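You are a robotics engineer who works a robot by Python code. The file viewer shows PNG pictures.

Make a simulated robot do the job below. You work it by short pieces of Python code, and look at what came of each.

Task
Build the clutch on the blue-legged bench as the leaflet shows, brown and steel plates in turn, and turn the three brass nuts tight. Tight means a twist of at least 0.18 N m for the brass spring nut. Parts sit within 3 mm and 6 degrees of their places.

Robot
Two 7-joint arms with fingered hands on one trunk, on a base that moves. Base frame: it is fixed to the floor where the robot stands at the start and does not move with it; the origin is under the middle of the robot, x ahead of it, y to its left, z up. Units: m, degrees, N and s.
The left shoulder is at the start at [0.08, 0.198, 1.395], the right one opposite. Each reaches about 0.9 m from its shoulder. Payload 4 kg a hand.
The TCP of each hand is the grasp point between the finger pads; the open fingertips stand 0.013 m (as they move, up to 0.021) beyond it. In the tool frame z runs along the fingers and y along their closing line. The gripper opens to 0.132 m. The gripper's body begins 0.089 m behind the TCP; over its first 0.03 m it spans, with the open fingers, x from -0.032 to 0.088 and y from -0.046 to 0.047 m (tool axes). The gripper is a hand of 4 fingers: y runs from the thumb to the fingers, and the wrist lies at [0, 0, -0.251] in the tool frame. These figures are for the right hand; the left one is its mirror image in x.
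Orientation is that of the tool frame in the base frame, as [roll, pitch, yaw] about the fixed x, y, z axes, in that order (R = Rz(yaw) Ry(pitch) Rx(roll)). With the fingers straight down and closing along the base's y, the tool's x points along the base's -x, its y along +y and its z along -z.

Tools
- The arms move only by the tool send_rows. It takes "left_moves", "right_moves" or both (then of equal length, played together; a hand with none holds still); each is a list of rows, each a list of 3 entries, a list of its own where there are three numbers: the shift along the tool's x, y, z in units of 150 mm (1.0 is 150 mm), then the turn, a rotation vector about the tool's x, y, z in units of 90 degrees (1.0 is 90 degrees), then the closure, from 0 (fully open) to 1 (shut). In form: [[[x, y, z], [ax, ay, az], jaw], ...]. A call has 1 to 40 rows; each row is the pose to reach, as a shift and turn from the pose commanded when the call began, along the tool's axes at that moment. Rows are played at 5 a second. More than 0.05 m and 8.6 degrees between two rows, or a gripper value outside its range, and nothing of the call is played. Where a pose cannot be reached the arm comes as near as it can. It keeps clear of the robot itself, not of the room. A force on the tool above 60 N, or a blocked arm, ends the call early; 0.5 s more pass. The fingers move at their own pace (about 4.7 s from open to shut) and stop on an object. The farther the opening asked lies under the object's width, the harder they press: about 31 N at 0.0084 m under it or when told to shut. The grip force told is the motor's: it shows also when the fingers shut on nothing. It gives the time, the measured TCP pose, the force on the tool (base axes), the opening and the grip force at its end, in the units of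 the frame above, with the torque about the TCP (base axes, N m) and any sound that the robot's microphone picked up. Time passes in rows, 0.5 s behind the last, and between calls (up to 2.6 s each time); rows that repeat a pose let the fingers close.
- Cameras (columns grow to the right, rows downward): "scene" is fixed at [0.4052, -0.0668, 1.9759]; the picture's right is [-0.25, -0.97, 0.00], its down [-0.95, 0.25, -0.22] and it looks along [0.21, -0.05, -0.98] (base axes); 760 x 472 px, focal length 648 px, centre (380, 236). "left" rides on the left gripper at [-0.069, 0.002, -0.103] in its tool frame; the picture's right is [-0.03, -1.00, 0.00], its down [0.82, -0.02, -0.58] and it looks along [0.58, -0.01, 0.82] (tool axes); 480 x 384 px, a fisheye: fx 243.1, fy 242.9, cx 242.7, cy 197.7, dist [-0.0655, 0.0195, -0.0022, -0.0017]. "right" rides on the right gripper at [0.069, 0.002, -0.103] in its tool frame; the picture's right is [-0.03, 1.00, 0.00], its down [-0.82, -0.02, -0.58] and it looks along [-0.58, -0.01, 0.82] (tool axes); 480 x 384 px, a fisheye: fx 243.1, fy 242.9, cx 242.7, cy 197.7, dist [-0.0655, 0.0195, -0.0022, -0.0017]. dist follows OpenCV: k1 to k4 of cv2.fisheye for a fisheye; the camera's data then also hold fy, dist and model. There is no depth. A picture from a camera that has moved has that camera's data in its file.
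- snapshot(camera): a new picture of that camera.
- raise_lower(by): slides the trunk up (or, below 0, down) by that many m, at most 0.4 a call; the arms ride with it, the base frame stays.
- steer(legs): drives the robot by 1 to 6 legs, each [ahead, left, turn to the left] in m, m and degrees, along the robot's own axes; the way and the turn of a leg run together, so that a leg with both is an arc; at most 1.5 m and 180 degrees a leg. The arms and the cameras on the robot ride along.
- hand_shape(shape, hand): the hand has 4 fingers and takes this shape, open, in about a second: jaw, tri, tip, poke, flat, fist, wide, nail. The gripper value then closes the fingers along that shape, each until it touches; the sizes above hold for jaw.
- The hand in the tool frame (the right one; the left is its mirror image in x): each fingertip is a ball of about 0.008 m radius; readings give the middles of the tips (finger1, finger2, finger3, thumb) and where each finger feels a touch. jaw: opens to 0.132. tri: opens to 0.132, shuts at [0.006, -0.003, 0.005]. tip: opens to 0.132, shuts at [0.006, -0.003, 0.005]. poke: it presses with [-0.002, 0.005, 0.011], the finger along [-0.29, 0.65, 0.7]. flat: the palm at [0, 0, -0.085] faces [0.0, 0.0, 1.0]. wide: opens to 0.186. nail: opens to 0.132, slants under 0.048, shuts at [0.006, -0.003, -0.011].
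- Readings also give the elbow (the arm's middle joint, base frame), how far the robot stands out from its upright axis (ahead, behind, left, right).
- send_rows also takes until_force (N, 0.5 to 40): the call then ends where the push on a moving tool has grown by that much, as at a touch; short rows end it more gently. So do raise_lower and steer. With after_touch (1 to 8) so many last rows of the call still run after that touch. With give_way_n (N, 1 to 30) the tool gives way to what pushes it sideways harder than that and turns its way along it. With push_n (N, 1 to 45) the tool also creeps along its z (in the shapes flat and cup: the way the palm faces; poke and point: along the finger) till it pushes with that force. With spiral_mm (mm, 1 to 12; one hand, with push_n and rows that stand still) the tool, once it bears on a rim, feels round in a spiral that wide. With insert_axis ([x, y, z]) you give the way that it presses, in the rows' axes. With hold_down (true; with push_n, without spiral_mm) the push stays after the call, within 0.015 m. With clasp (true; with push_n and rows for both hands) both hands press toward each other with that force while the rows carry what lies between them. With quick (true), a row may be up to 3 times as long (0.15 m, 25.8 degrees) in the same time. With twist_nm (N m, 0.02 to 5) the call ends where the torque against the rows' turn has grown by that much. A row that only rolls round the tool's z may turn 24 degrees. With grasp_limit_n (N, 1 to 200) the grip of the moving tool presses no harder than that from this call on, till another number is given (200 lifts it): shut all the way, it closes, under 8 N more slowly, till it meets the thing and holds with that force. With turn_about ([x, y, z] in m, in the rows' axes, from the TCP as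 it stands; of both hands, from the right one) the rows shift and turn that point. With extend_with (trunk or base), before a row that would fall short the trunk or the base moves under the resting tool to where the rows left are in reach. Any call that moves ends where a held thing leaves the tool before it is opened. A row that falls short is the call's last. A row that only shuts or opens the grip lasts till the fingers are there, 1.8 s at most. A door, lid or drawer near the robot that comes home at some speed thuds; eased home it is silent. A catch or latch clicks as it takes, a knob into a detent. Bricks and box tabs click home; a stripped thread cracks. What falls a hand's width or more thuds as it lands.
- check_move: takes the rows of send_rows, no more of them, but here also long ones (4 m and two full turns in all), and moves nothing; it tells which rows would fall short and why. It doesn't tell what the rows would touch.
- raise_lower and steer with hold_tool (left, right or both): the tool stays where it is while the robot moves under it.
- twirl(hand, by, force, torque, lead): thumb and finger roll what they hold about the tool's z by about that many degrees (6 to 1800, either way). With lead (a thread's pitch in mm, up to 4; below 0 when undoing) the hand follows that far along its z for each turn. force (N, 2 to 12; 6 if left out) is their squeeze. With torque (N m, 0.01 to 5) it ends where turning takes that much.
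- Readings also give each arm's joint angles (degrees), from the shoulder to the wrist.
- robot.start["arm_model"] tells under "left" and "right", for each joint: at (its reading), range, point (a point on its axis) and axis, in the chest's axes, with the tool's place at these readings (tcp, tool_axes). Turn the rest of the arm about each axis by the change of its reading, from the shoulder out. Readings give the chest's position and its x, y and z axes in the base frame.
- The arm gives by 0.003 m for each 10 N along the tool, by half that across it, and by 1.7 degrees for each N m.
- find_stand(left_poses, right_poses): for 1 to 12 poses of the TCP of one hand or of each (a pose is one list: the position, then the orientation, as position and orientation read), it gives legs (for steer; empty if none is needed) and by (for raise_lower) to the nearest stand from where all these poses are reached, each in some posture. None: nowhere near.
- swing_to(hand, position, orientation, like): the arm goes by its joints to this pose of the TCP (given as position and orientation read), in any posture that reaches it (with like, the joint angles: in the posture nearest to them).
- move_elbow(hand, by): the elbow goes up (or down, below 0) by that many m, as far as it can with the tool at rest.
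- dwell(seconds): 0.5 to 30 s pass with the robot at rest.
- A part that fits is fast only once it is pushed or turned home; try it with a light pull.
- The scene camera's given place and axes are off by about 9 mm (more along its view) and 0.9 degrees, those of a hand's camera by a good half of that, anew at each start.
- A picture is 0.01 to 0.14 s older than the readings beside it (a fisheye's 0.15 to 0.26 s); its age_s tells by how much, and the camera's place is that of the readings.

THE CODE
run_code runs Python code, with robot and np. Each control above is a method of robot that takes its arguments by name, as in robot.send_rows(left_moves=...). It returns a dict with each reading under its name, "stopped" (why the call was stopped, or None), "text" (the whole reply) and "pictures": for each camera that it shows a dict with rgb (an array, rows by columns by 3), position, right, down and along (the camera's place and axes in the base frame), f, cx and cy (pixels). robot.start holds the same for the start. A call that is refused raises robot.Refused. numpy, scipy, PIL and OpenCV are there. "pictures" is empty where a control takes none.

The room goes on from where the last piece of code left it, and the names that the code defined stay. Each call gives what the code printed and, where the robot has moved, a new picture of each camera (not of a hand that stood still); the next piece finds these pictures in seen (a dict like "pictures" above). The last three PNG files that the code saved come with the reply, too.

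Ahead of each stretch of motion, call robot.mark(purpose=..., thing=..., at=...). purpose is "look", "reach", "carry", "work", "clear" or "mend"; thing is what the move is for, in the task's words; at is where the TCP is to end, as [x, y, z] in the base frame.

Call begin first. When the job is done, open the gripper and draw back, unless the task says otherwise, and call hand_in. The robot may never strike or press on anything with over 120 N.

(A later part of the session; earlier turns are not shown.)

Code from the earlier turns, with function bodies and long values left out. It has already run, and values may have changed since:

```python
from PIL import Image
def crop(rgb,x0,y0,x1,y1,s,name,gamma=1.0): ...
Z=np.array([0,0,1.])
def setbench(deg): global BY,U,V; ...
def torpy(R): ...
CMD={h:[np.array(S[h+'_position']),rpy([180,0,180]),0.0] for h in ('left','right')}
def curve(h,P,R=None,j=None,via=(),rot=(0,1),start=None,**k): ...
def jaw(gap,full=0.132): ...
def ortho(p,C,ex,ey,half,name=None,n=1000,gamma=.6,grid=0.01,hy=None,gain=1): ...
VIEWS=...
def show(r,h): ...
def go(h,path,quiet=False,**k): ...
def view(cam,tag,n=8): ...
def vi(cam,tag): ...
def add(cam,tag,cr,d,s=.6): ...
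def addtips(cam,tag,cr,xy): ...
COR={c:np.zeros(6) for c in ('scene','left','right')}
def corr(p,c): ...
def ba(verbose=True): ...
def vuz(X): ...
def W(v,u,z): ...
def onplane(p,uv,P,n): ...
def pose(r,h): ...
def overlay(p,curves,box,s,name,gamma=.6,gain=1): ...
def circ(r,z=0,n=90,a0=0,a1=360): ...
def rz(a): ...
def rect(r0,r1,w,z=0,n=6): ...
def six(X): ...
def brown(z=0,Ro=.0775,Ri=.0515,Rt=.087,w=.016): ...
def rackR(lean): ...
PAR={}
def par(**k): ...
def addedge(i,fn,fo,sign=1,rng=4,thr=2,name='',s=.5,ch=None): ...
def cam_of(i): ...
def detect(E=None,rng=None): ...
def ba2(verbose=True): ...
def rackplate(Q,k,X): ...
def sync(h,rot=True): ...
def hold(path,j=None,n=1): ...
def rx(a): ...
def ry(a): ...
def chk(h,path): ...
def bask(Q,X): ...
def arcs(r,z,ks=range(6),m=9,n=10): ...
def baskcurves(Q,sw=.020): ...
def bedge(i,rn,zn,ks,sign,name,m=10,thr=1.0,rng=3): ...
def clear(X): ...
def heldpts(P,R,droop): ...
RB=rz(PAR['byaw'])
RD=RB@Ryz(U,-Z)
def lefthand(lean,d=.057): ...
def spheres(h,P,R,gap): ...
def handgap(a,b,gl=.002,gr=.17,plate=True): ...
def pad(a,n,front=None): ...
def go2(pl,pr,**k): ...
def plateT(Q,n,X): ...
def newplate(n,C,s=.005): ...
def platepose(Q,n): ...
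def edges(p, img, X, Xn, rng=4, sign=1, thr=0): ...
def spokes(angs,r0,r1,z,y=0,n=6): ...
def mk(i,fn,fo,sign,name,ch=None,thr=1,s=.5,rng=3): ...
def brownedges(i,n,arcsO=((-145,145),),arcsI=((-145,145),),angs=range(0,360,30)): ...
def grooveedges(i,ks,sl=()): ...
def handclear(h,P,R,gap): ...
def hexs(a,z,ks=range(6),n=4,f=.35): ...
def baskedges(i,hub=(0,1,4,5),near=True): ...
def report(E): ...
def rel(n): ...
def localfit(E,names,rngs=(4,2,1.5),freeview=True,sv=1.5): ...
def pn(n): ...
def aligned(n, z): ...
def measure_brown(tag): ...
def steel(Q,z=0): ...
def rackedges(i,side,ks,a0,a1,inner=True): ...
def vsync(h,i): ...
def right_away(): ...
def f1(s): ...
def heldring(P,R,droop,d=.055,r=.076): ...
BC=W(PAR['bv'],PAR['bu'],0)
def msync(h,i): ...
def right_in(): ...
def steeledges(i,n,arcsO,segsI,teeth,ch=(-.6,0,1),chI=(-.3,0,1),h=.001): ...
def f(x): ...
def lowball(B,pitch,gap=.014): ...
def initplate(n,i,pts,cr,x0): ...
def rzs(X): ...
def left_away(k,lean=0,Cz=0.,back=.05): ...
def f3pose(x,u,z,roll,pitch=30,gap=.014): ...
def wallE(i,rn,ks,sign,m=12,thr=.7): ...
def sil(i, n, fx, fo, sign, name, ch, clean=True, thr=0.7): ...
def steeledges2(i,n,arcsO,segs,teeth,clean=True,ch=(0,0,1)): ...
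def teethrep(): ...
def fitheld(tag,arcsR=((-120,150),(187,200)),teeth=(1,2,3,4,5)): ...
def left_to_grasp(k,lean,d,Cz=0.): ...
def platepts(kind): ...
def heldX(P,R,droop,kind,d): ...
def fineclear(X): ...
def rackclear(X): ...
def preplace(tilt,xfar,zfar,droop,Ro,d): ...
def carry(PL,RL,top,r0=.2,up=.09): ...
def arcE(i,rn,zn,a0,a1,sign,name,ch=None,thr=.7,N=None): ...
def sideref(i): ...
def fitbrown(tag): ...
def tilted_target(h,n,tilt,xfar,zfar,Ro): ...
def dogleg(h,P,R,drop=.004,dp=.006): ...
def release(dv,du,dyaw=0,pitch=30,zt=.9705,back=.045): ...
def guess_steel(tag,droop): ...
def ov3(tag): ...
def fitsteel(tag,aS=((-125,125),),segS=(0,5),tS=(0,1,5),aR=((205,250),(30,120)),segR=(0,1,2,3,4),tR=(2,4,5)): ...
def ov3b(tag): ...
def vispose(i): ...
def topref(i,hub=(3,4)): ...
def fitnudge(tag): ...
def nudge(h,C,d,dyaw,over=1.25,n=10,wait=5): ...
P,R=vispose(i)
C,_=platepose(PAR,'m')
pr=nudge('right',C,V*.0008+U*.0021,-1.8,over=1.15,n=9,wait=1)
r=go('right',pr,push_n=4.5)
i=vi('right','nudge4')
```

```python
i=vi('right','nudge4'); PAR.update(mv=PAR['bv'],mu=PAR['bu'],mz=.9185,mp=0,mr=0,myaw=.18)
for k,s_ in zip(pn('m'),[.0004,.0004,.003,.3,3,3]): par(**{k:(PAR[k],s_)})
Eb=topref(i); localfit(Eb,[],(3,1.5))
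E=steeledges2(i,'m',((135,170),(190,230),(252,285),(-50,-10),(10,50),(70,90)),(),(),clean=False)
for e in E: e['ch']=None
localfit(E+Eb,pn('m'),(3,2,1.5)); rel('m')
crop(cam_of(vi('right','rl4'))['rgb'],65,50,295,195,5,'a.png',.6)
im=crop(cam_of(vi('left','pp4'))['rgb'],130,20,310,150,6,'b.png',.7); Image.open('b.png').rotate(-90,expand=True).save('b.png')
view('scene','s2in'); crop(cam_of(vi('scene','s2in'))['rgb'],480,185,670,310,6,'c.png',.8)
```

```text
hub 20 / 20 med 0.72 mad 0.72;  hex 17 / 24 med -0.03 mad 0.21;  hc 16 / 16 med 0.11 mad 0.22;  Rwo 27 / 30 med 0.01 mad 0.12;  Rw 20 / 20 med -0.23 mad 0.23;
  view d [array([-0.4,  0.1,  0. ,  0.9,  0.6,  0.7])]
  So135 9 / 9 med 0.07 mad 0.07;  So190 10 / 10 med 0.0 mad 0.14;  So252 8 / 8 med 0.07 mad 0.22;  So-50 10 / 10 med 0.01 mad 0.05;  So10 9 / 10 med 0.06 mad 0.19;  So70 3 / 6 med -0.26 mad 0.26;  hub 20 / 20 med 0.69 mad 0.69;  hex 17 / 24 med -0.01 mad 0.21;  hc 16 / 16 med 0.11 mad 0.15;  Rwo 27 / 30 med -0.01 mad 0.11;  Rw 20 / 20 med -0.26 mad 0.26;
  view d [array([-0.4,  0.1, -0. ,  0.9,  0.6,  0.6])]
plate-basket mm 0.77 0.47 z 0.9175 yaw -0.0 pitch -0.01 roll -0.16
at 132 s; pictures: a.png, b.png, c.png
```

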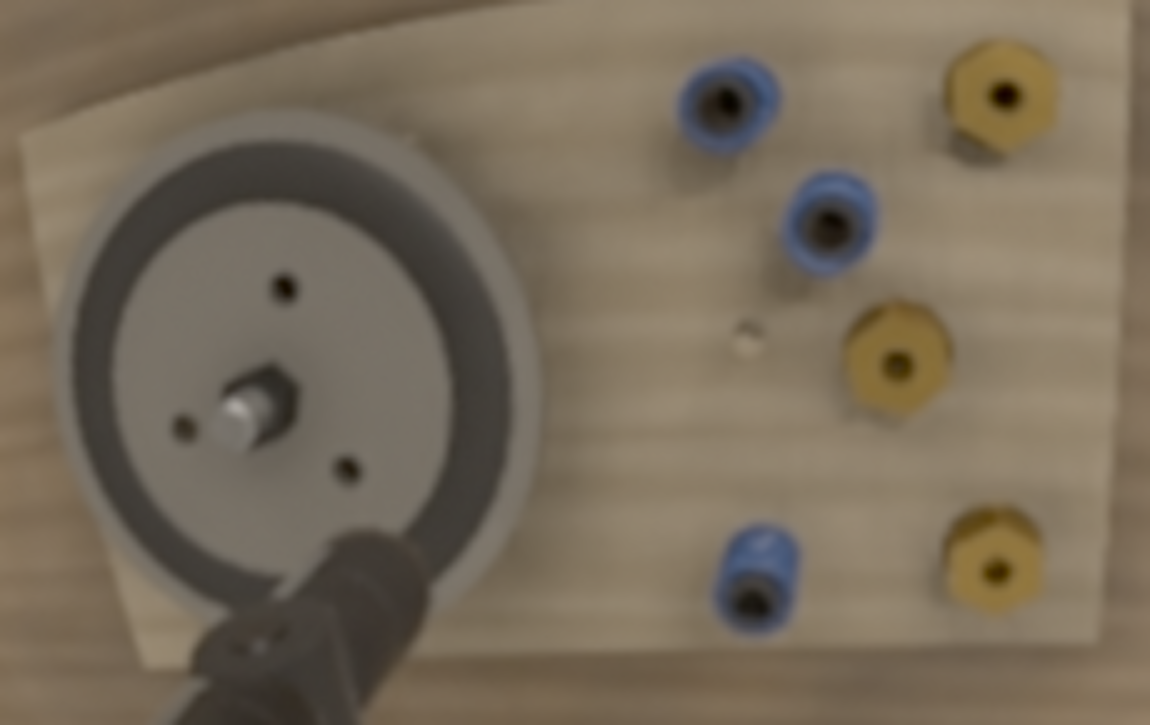

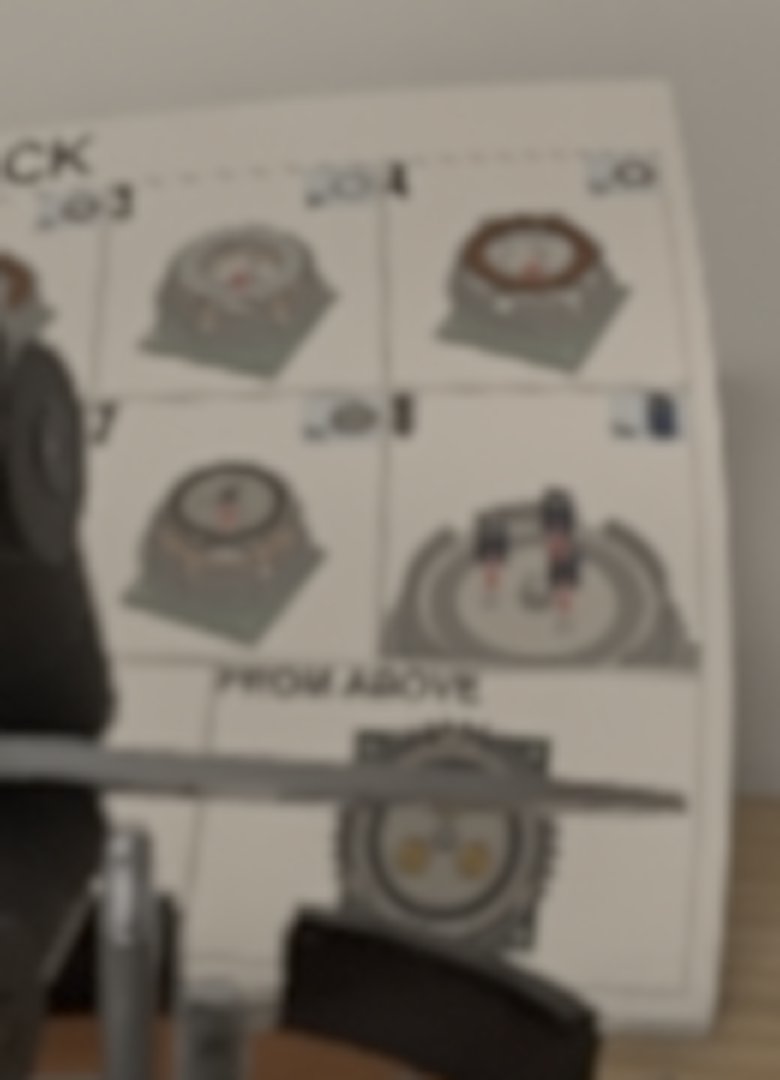

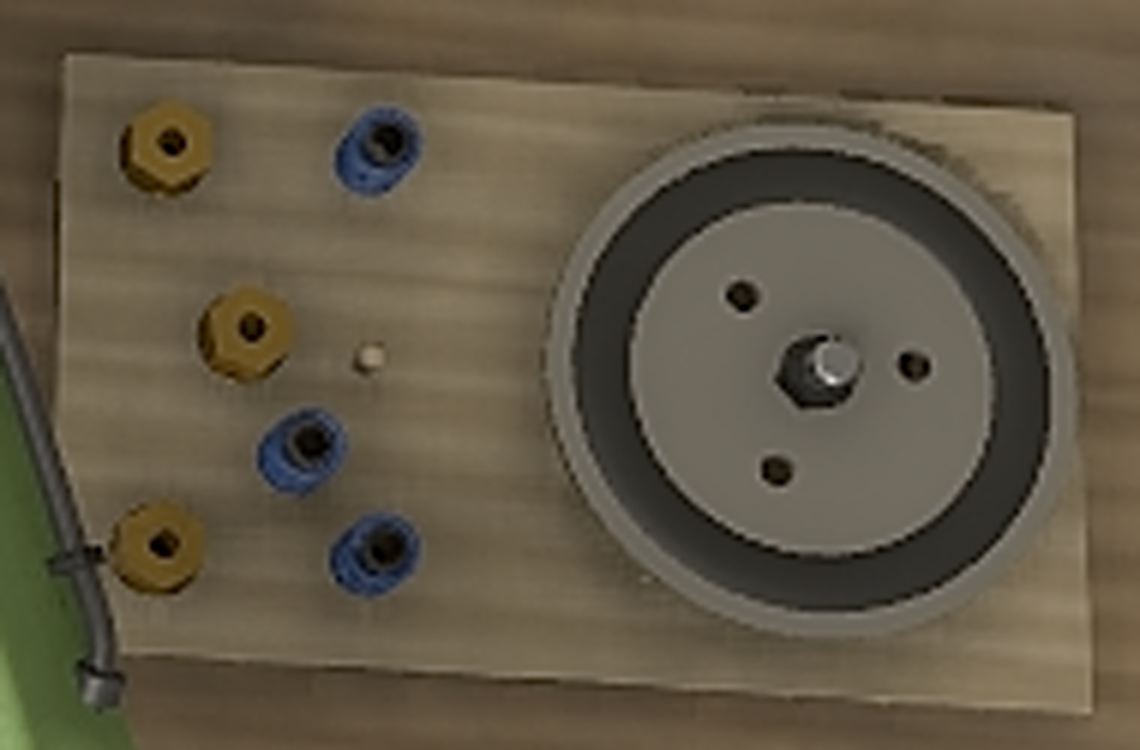

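```python
msync('left',vi('left','grip5')); vsync('right',vi('right','nudge4'))
PL,RL=preplace(22,.0735,.953,3.5,.0778,.057); PL=PL+U*.0015
pl=carry(PL,RL,top=1.17); chk('left',pl)
P0=CMD['right'][0]
pr=curve('right',W(.668,-.15,1.04),RD,via=[P0+Z*.09,P0+Z*.13],rot=(.25,1),dp=.025); chk('right',pr)
pr=[(p,R,j if k<4 else jaw(.132,.186)) for k,(p,R,j) in enumerate(pr)]
n=max(len(pl),len(pr)); pr=pad(pr,n); pl=pad(pl,n); INRACK=[]
print(n,[handgap(a,b,.004,.16,True) for a,b in zip(pl,pr)])
print([fineclear(spheres('right',b[0],b[1],.16)[0]) for b in pr[:12]])
print([clear(heldpts(a[0],a[1],2)) for a in pl])
```

```text
every row is in reach
every row is in reach
23 [221, 223, 226, 233, 248, 257, 254, 253, 254, 255, 258, 254, 236, 209, 182, 153, 125, 95, 66, 42, 36, 47, 52]
[(11, 17), (21, 18), (23, 35), (29, 58), (43, 81), (56, 100), (62, 109), (65, 106), (71, 101), (83, 99), (99, 100), (110, 103)]
[('rack', 0), ('rack', 0), ('rack', 2), ('rack', 32), ('rack', 61), ('rack', 84), ('rack', 95), ('rack', 99), ('rack', 102), ('rack', 104), ('rack', 107), ('rack', 109), ('rack', 112), ('rack', 114), ('basket', 117), ('basket', 107), ('studs', 93), ('studs', 80), ('studs', 67), ('studs', 56), ('basket', 39), ('basket', 20), ('basket', 13)]
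at 132 s; pictures: scene
```

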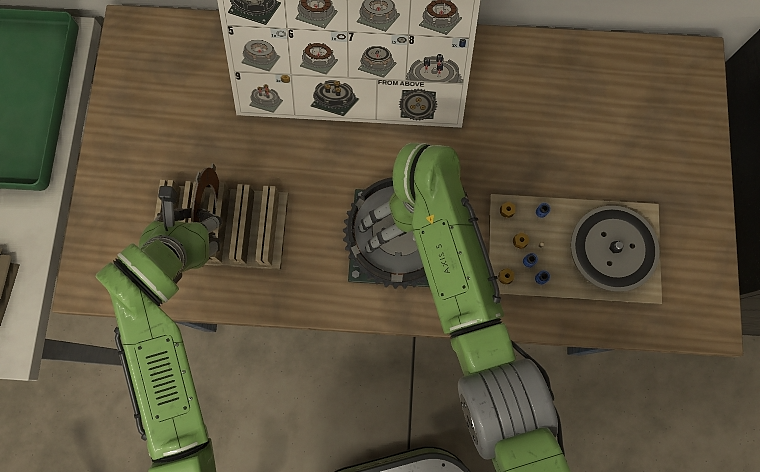

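```python
robot.mark(purpose='carry',thing='third brown plate',at=[float(x) for x in PL])
r=go2(pl,pr)
for c in ('left','right','scene'): view(c,'pp5')
def guess_brown(tag,droop):
    P,R=pose(VIEWS[vi('left',tag)]['r'],'left'); Rp=R@rx(droop); C=vuz(P+R[:,2]*.0045+Rp[:,2]*.057); PAR.update(mv=C[0],mu=C[1],mz=C[2],myaw=.18,mp=np.degrees(np.arcsin(-Rp[2,2])),mr=0)
def ovb(tag):
    cs=[plateT(PAR,'m',brown(.0018,PAR['Ro'],PAR['Ri'],.087,.018))]
    overlay(cam_of(vi('right',tag)),cs+baskcurves(PAR)[:3:2],(350,70,480,220),7,'a.png',.6,1.3); overlay(cam_of(vi('scene',tag)),cs,(335,160,465,290),7,'b.png'); overlay(cam_of(vi('left',tag)),cs+baskcurves(PAR)[:3:2],(200,10,400,270),4,'c.png',.6,1.5)
guess_brown('pp5',3.5); rel('m'); ovb('pp5')
```

```text
t 137.6 stopped: None | pos [ 0.6042 -0.1312  1.0042] err mm [ 0.4 -2.1 -0.7] rot err [ 0.29 -0.09 -0.28]
  F [-0.1, -0.1, -0.5] T [0.04, 0.06, 0.01] gap 0.0002 grip 30.9 q [-40.7, -9.1, 35.8, 67.9, 127.1, 37.3, -143.8] chest z 1.395
  tips [[-0.0182, 0.0065, 0.0052], [0.0176, 0.0065, 0.0044], [0.0178, -0.0066, 0.0053], [-0.0193, -0.0056, 0.0041]]
   {'left_touch': [[-0.0189, 0.0018, 0.0036], [0.0182, 0.0022, 0.0038], [0.0183, -0.0021, 0.005], [-0.0189, -0.003, 0.0044]], "left joints allow a turn about the tool's z of": [80.0, -320.0], "right joints allow a turn about the tool's z of": [150.0, -220.0]}
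t 137.6 stopped: None | pos [ 0.5883 -0.3484  1.0413] err mm [-0.   1.7  1.3] rot err [-0.19  0.06 -0.08]
  F [0.0, -0.1, 0.0] T [-0.01, 0.01, 0.0] gap 0.1315 grip 0.0 q [16.4, 22.9, 42.7, 48.1, 117.9, 150.1, 29.7] chest z 1.395
  tips [[0.0182, 0.0742, 0.006], [-0.0184, 0.075, 0.0056], [-0.0182, -0.0745, 0.0056], [0.0182, -0.0742, 0.0052]]
   {'left_touch': [[-0.0189, 0.0018, 0.0036], [0.0182, 0.0022, 0.0038], [0.0183, -0.0021, 0.005], [-0.0189, -0.003, 0.0044]], "left joints allow a turn about the tool's z of": [80.0, -320.0], "right joints allow a turn about the tool's z of": [150.0, -220.0]}
plate-basket mm 2.41 -0.52 z 0.9814 yaw 0.0 pitch 22.0 roll 0
at 138 s; pictures: scene, right, left, a.png, b.png, c.png
```

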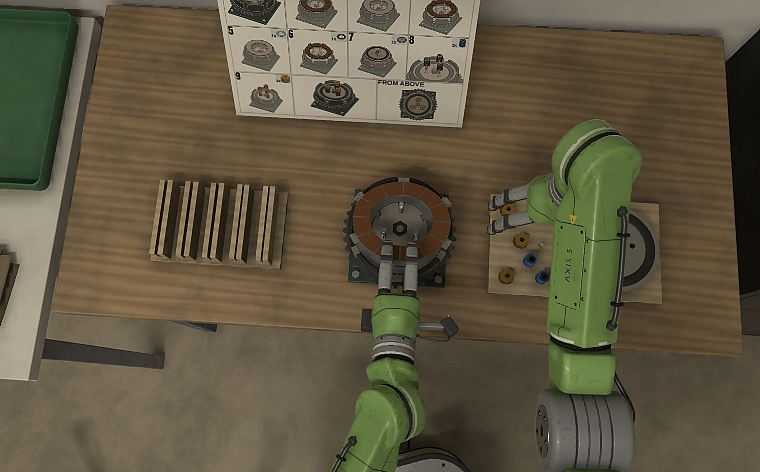

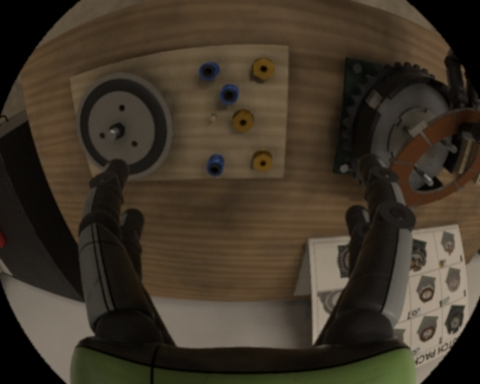

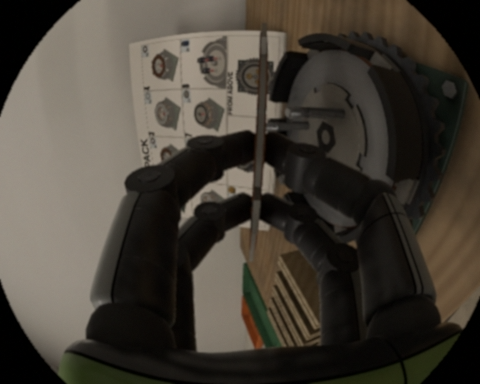

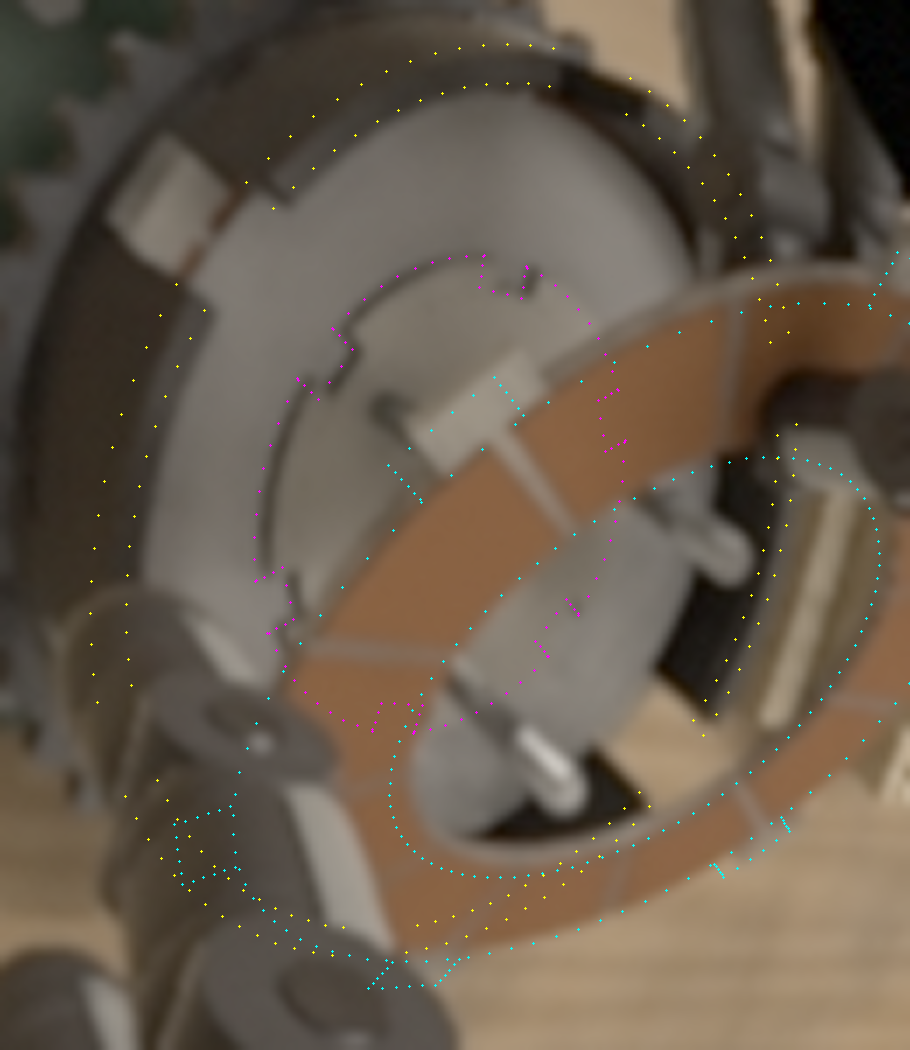

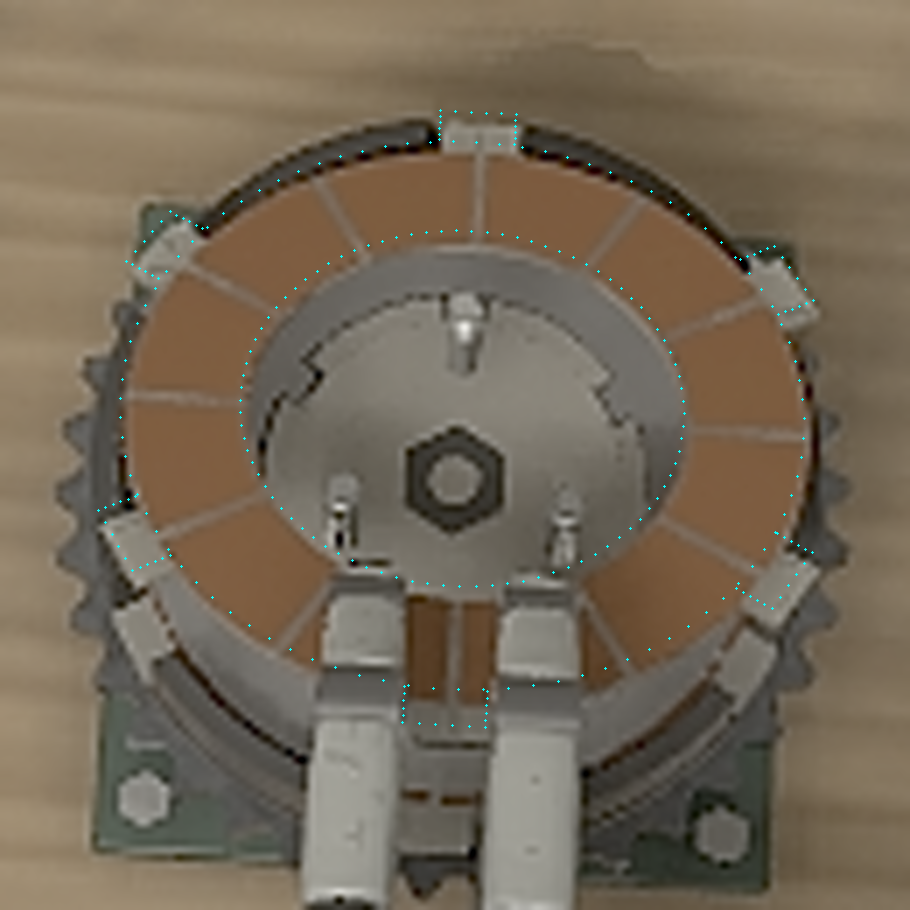

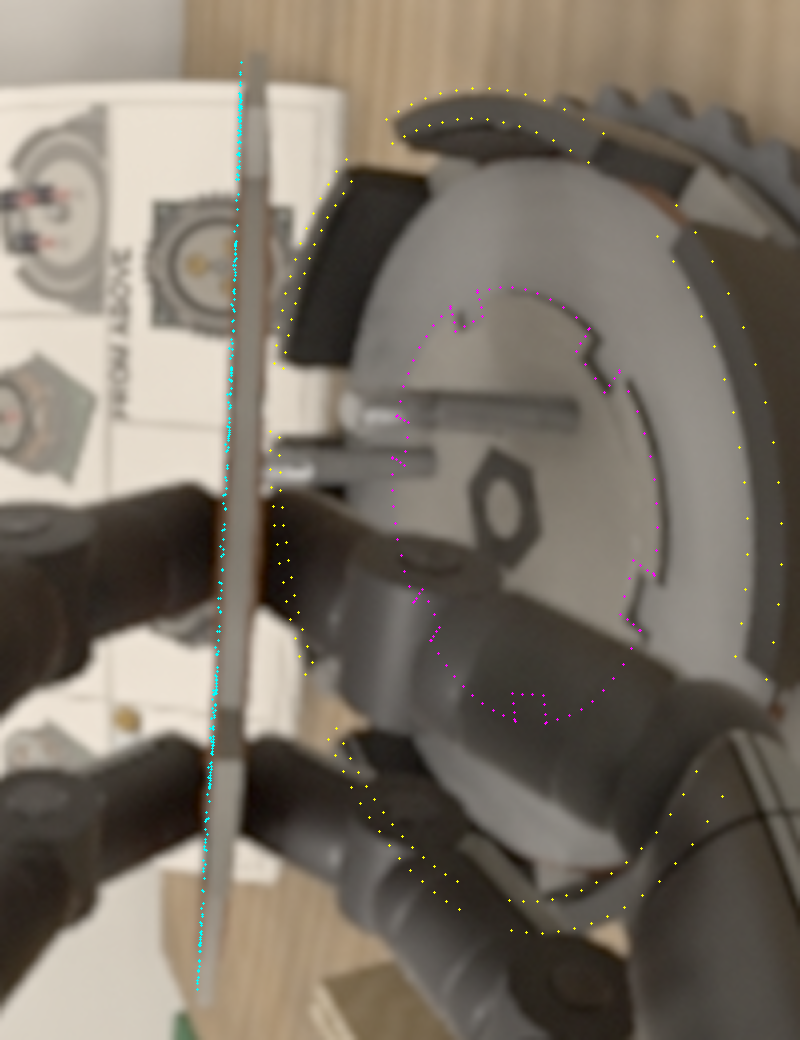

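```python
PAR['mv']-=.0033; PAR['mu']-=.0004
i=vi('right','pp5'); localfit([arcE(i,'Rw','zw',195,230,-1,'wi3'),arcE(i,'Rw','zw',250,275,-1,'wi4'),wallE(i,'Rwo',(0,),1)],[],(4,2),sv=3)
fitbrown('pp5')
```

```text
wi3 10 / 10 med -0.17 mad 0.25;  wi4 8 / 8 med 0.07 mad 0.07;  Rwo 2 / 10 med -0.4 mad 0.4;
  view d [array([-0. , -0.6,  3.2,  5. , -2.2, -1.2])]
  mRo 50 / 50 med -0.1 mad 0.11;  mRi 50 / 50 med 0.09 mad 0.09;  mspokes 70 / 72 med -0.01 mad 0.09;
  view d []
  mRo 50 / 50 med -0.1 mad 0.1;  mRi 50 / 50 med 0.1 mad 0.1;  mspokes 69 / 72 med -0.0 mad 0.08;  mRo 15 / 16 med -0.2 mad 0.2;  mRo 11 / 17 med 0.38 mad 0.38;  mRi 25 / 25 med 0.09 mad 0.1;  mRi 21 / 22 med 0.09 mad 0.09;  mspokes 34 / 36 med 0.09 mad 0.11;  wi3 10 / 10 med -0.34 mad 0.39;  wi4 9 / 9 med -0.5 mad 0.5;  hub3 12 / 12 med 0.61 mad 0.61;  hub4 12 / 12 med 0.3 mad 0.3;
  view d [array([-3.2,  0.2,  0.9,  0.7, -0.3, -0.3])]
plate-basket mm -0.65 -1.67 z 0.9825 yaw -0.03 pitch 21.98 roll 0.24
tab side offset mm [-1.7   2.21 -1.35  1.63  2.74 -4.15] z [0.9514 0.9672 0.9983 1.0135 0.9977 0.9667] far edge [ 0.0715 -0.0015  0.9534]
at 138 s; pictures: a.png, b.png
```

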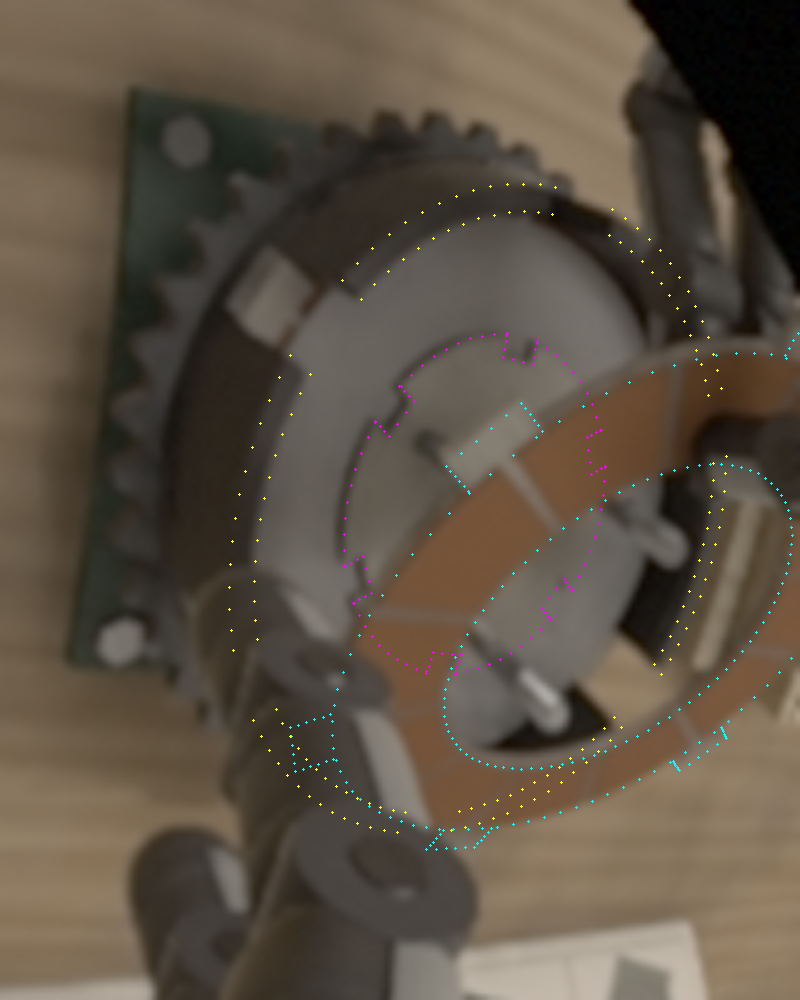

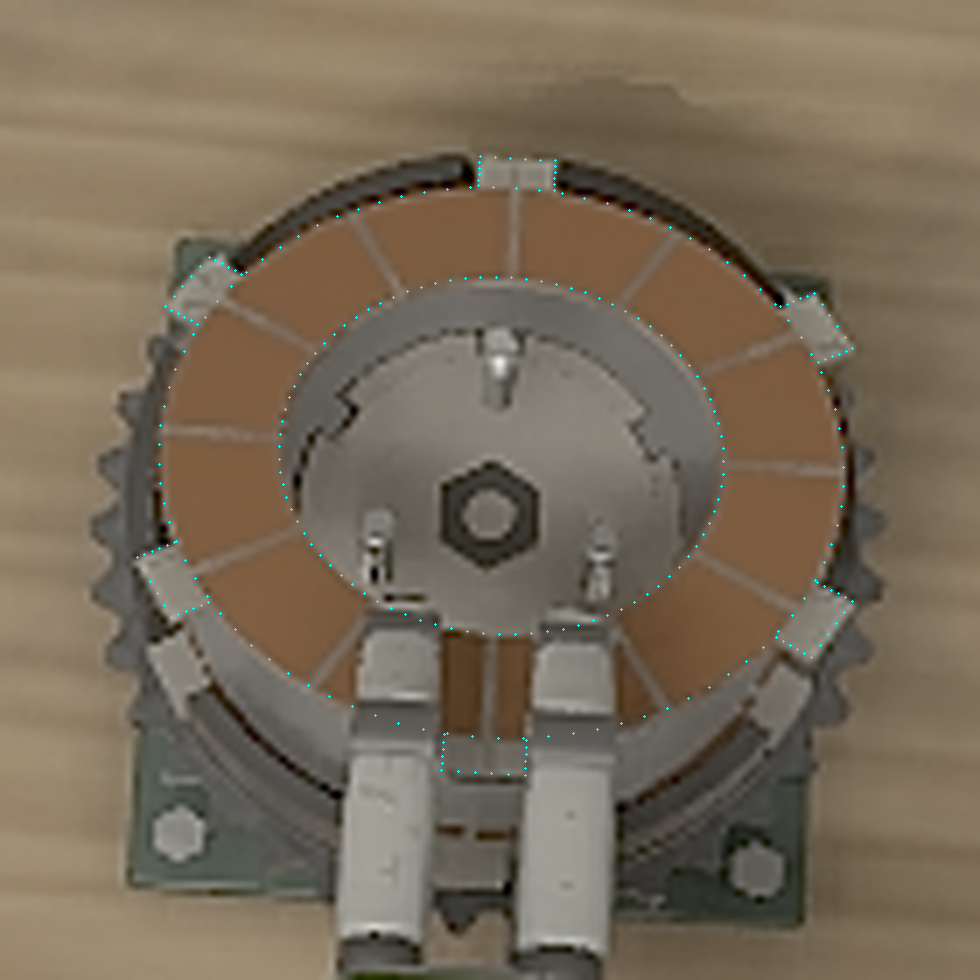

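```python
msync('left',vi('left','pp5'))
P,R=tilted_target('left','m',21,.0754,.9224,PAR['Ro']); P=P-U*.0009+V*.0003
print(vuz(P),np.degrees(np.arcsin(-R[2,2])))
pa=dogleg('left',P,R)
robot.mark(purpose='carry',thing='third brown plate',at=[float(x) for x in P])
r=go('left',pa,until_force=6)
for c in ('left','right','scene'): view(c,'dn5')
Rt=rz(BY+PAR['byaw'])@ry(21); Ct=vuz(BC+RB@V*.0754+Z*.9224-Rt[:,0]*PAR['Ro']); PAR.update(mv=Ct[0],mu=Ct[1],mz=Ct[2],mp=21,myaw=.18,mr=0)
i=vi('right','dn5'); VIEWS[i]['d']=VIEWS[vi('right','pp5')]['d'].copy(); VIEWS[i]['c']=corr(VIEWS[i]['p'],COR['right']+VIEWS[i]['d'])
fitbrown('dn5')
```

```text
[0.6179 0.064  0.9712] 17.55029122858673
t 139.7 stopped: None | pos [ 0.6072 -0.1307  0.968 ] err mm [-0.   0.4 -3.2] rot err [-0.12 -0.12 -0.01]
  F [-0.5, -0.1, -1.2] T [0.07, 0.13, 0.0] gap 0.0002 grip 31.1 q [-40.4, -5.0, 28.7, 65.1, 119.6, 31.5, -131.9] chest z 1.395
  tips [[-0.0182, 0.0065, 0.0052], [0.0176, 0.0065, 0.0044], [0.0178, -0.0066, 0.0053], [-0.0193, -0.0056, 0.0041]]
   {'left_touch': [[-0.018, 0.0018, 0.0027], [0.0187, 0.0029, 0.0045], [0.0183, -0.0015, 0.005], [-0.0194, -0.0024, 0.0041]], "left joints allow a turn about the tool's z of": [90.0, -310.0]}
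  mRo 50 / 50 med -0.08 mad 0.09;  mRi 50 / 50 med 0.11 mad 0.11;  mspokes 69 / 72 med -0.01 mad 0.08;
  view d []
  mRo 50 / 50 med -0.01 mad 0.1;  mRi 50 / 50 med 0.15 mad 0.15;  mspokes 69 / 72 med -0.01 mad 0.09;  mRo 15 / 16 med -0.01 mad 0.19;  mRo 17 / 17 med 0.0 mad 0.4;  mRi 21 / 25 med 0.2 mad 0.2;  mRi 21 / 22 med 0.2 mad 0.2;  mspokes 34 / 36 med 0.09 mad 0.11;  wi3 10 / 10 med -0.3 mad 0.31;  wi4 8 / 9 med -0.11 mad 0.11;  hub3 10 / 12 med 0.54 mad 0.59;  hub4 4 / 12 med -0.61 mad 0.65;
  view d [array([-2.6, -0.3,  0. ,  1.4,  0.7,  0.5])]
plate-basket mm 2.61 -1.02 z 0.9518 yaw -0.17 pitch 21.11 roll -0.18
tab side offset mm [-1.26 -0.53 -4.33  0.79  5.01 -0.84] z [0.9219 0.9367 0.9666 0.9817 0.967  0.9371] far edge [ 0.0752 -0.001   0.9238]
at 140 s; pictures: scene, left, a.png, b.png
```

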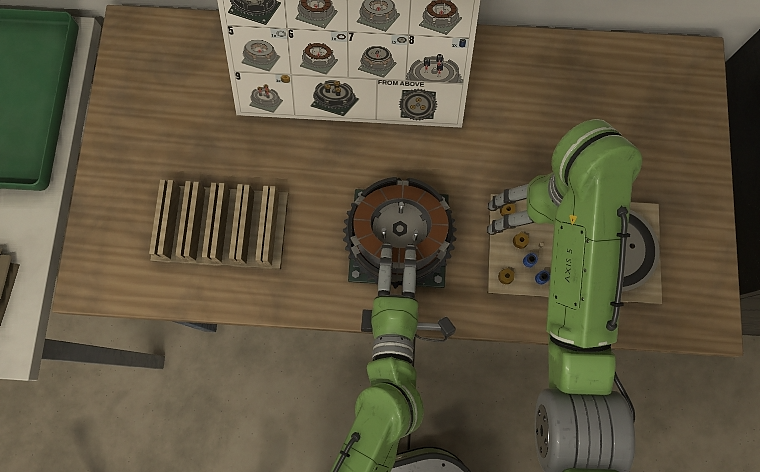

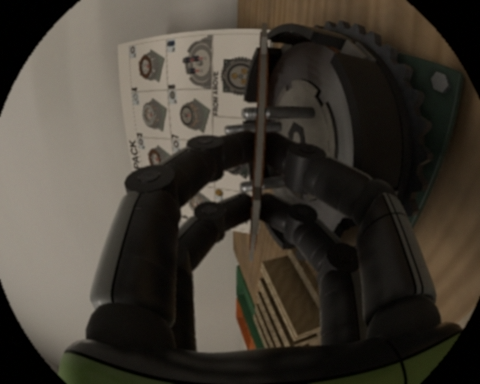

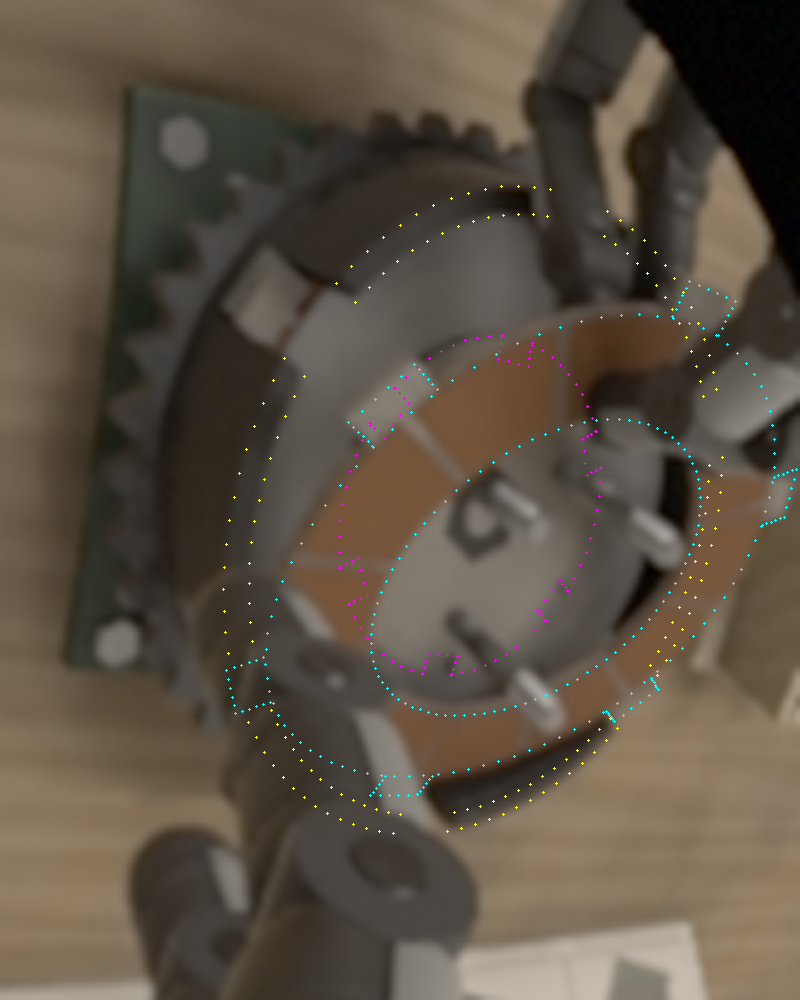

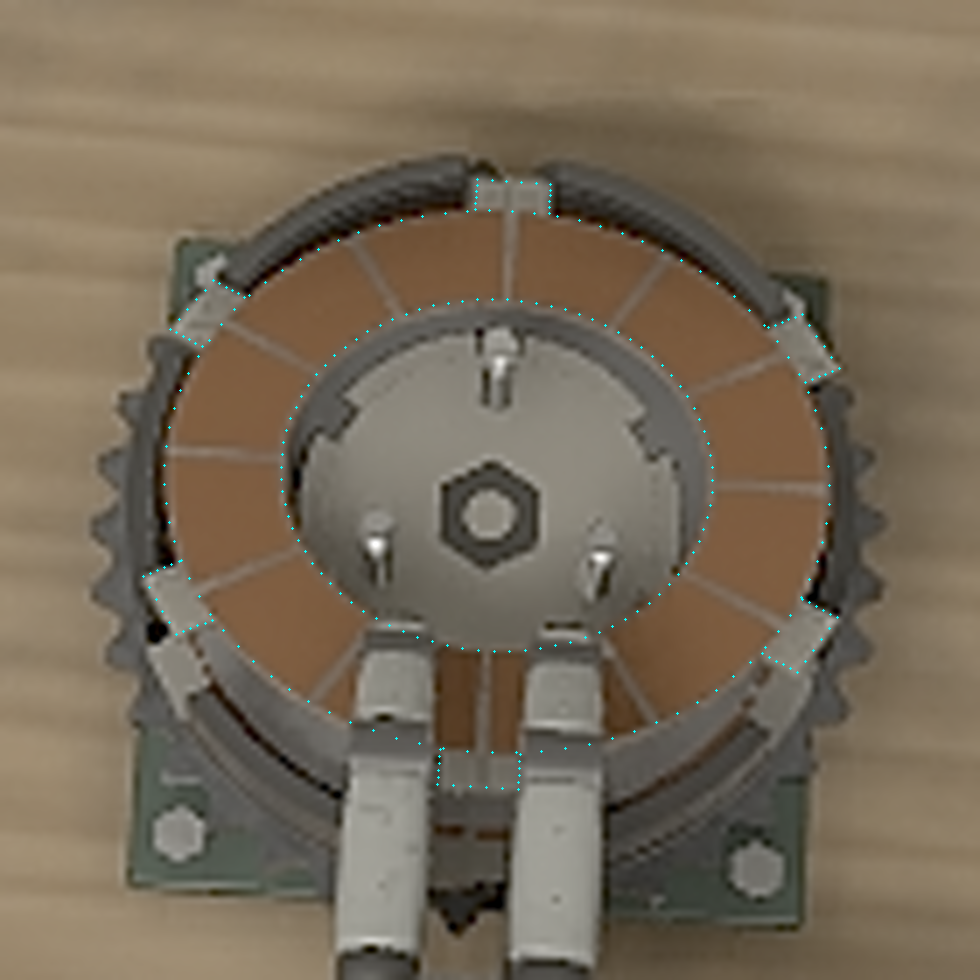

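```python
CMD['left'][0][2]=.9695
pa=release(.0008,.001,.15)
robot.mark(purpose='clear',thing='third brown plate',at=[float(x) for x in pa[-1][0]])
r=go('left',pa)
for c in ('left','right','scene'): view(c,'in5')
PAR.update(mv=PAR['bv'],mu=PAR['bu'],mz=.9218,mp=0,myaw=.18,mr=0)
i=vi('right','in5'); VIEWS[i]['d']=VIEWS[vi('right','dn5')]['d'].copy(); VIEWS[i]['c']=corr(VIEWS[i]['p'],COR['right']+VIEWS[i]['d'])
ovb('in5')
```

```text
t 143.3 stopped: None | pos [ 0.5671 -0.1167  0.9737] err mm [ 1.2 -0.1  2.2] rot err [-0.2  -0.04  0.24]
  F [-0.3, -0.1, 0.0] T [0.03, 0.03, -0.01] gap 0.0147 grip 0.0 q [-41.7, -16.3, 44.1, 68.3, 135.8, 49.5, -156.4] chest z 1.395
  tips [[-0.0186, 0.0156, 0.0066], [0.0183, 0.0163, 0.0048], [0.0176, -0.0162, 0.0059], [-0.0188, -0.016, 0.0055]]
   {"left joints allow a turn about the tool's z of": [20.0, -330.0]}
at 143 s; pictures: scene, left, a.png, b.png, c.png
```

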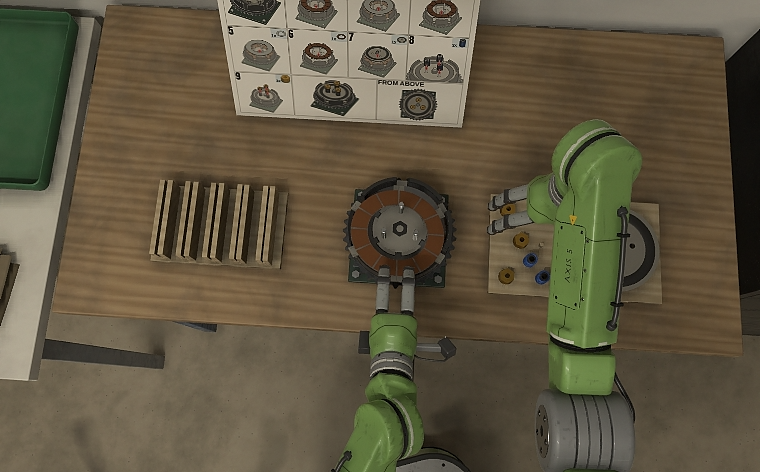

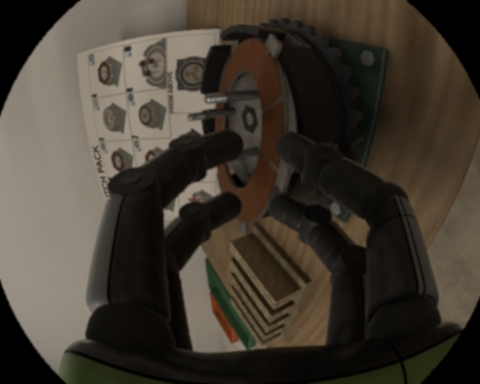

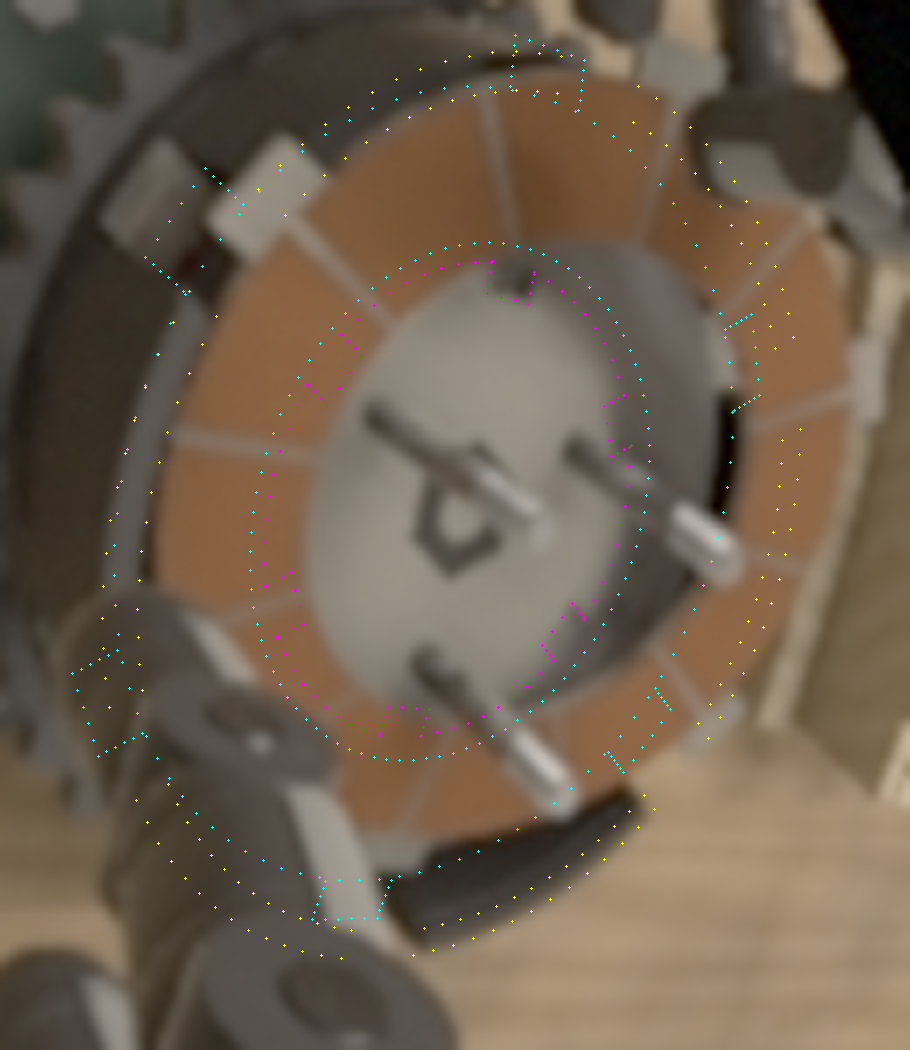

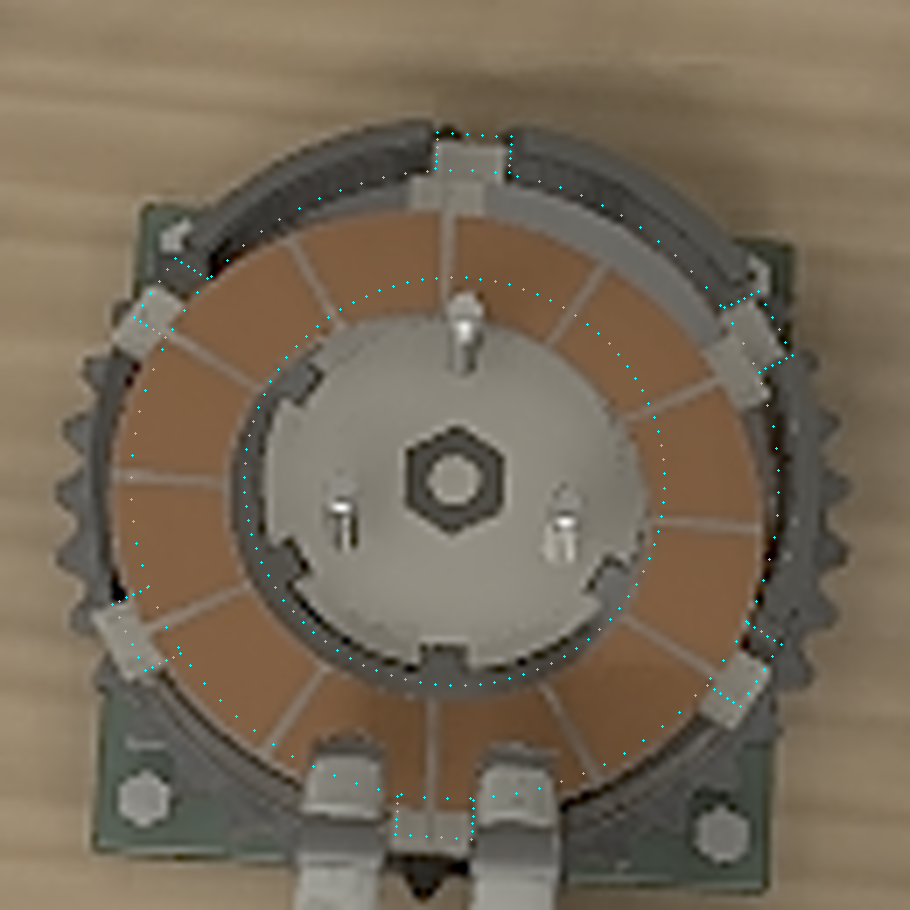

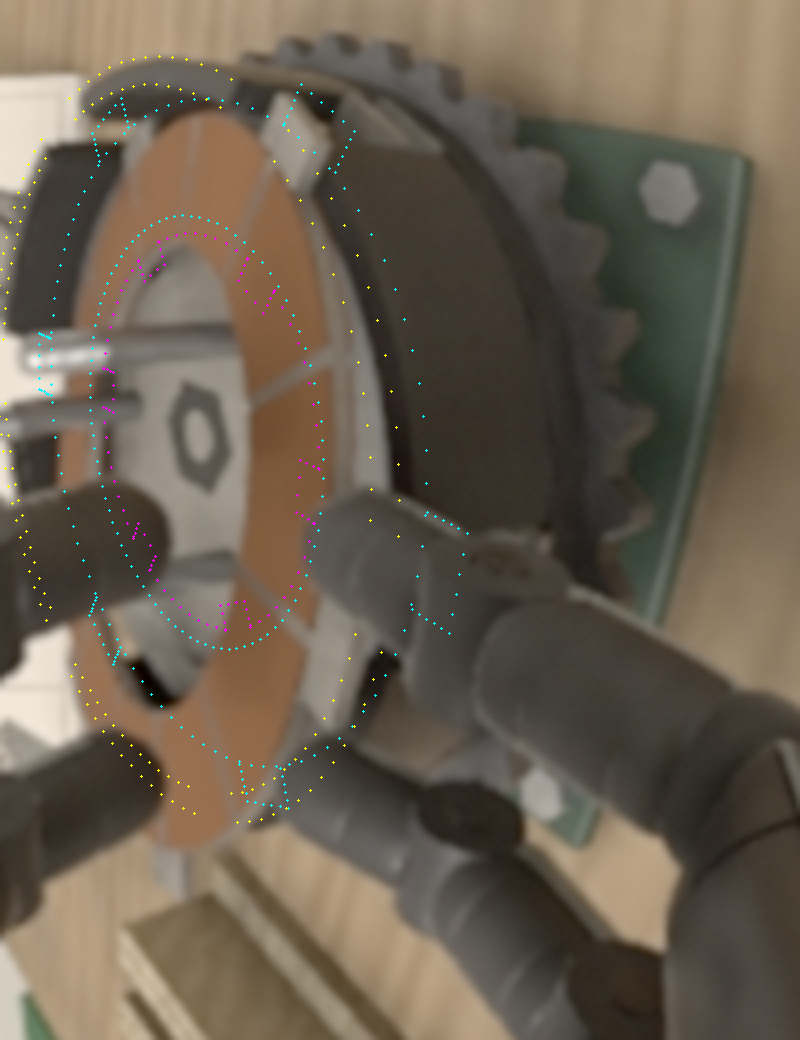

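```python
PAR.update(mv=PAR['bv']-.0095,mu=PAR['bu']+.004,mz=.937,mp=8,myaw=1.,mr=4)
ovb('in5')
```

```text
at 143 s; pictures: a.png, b.png, c.png
```

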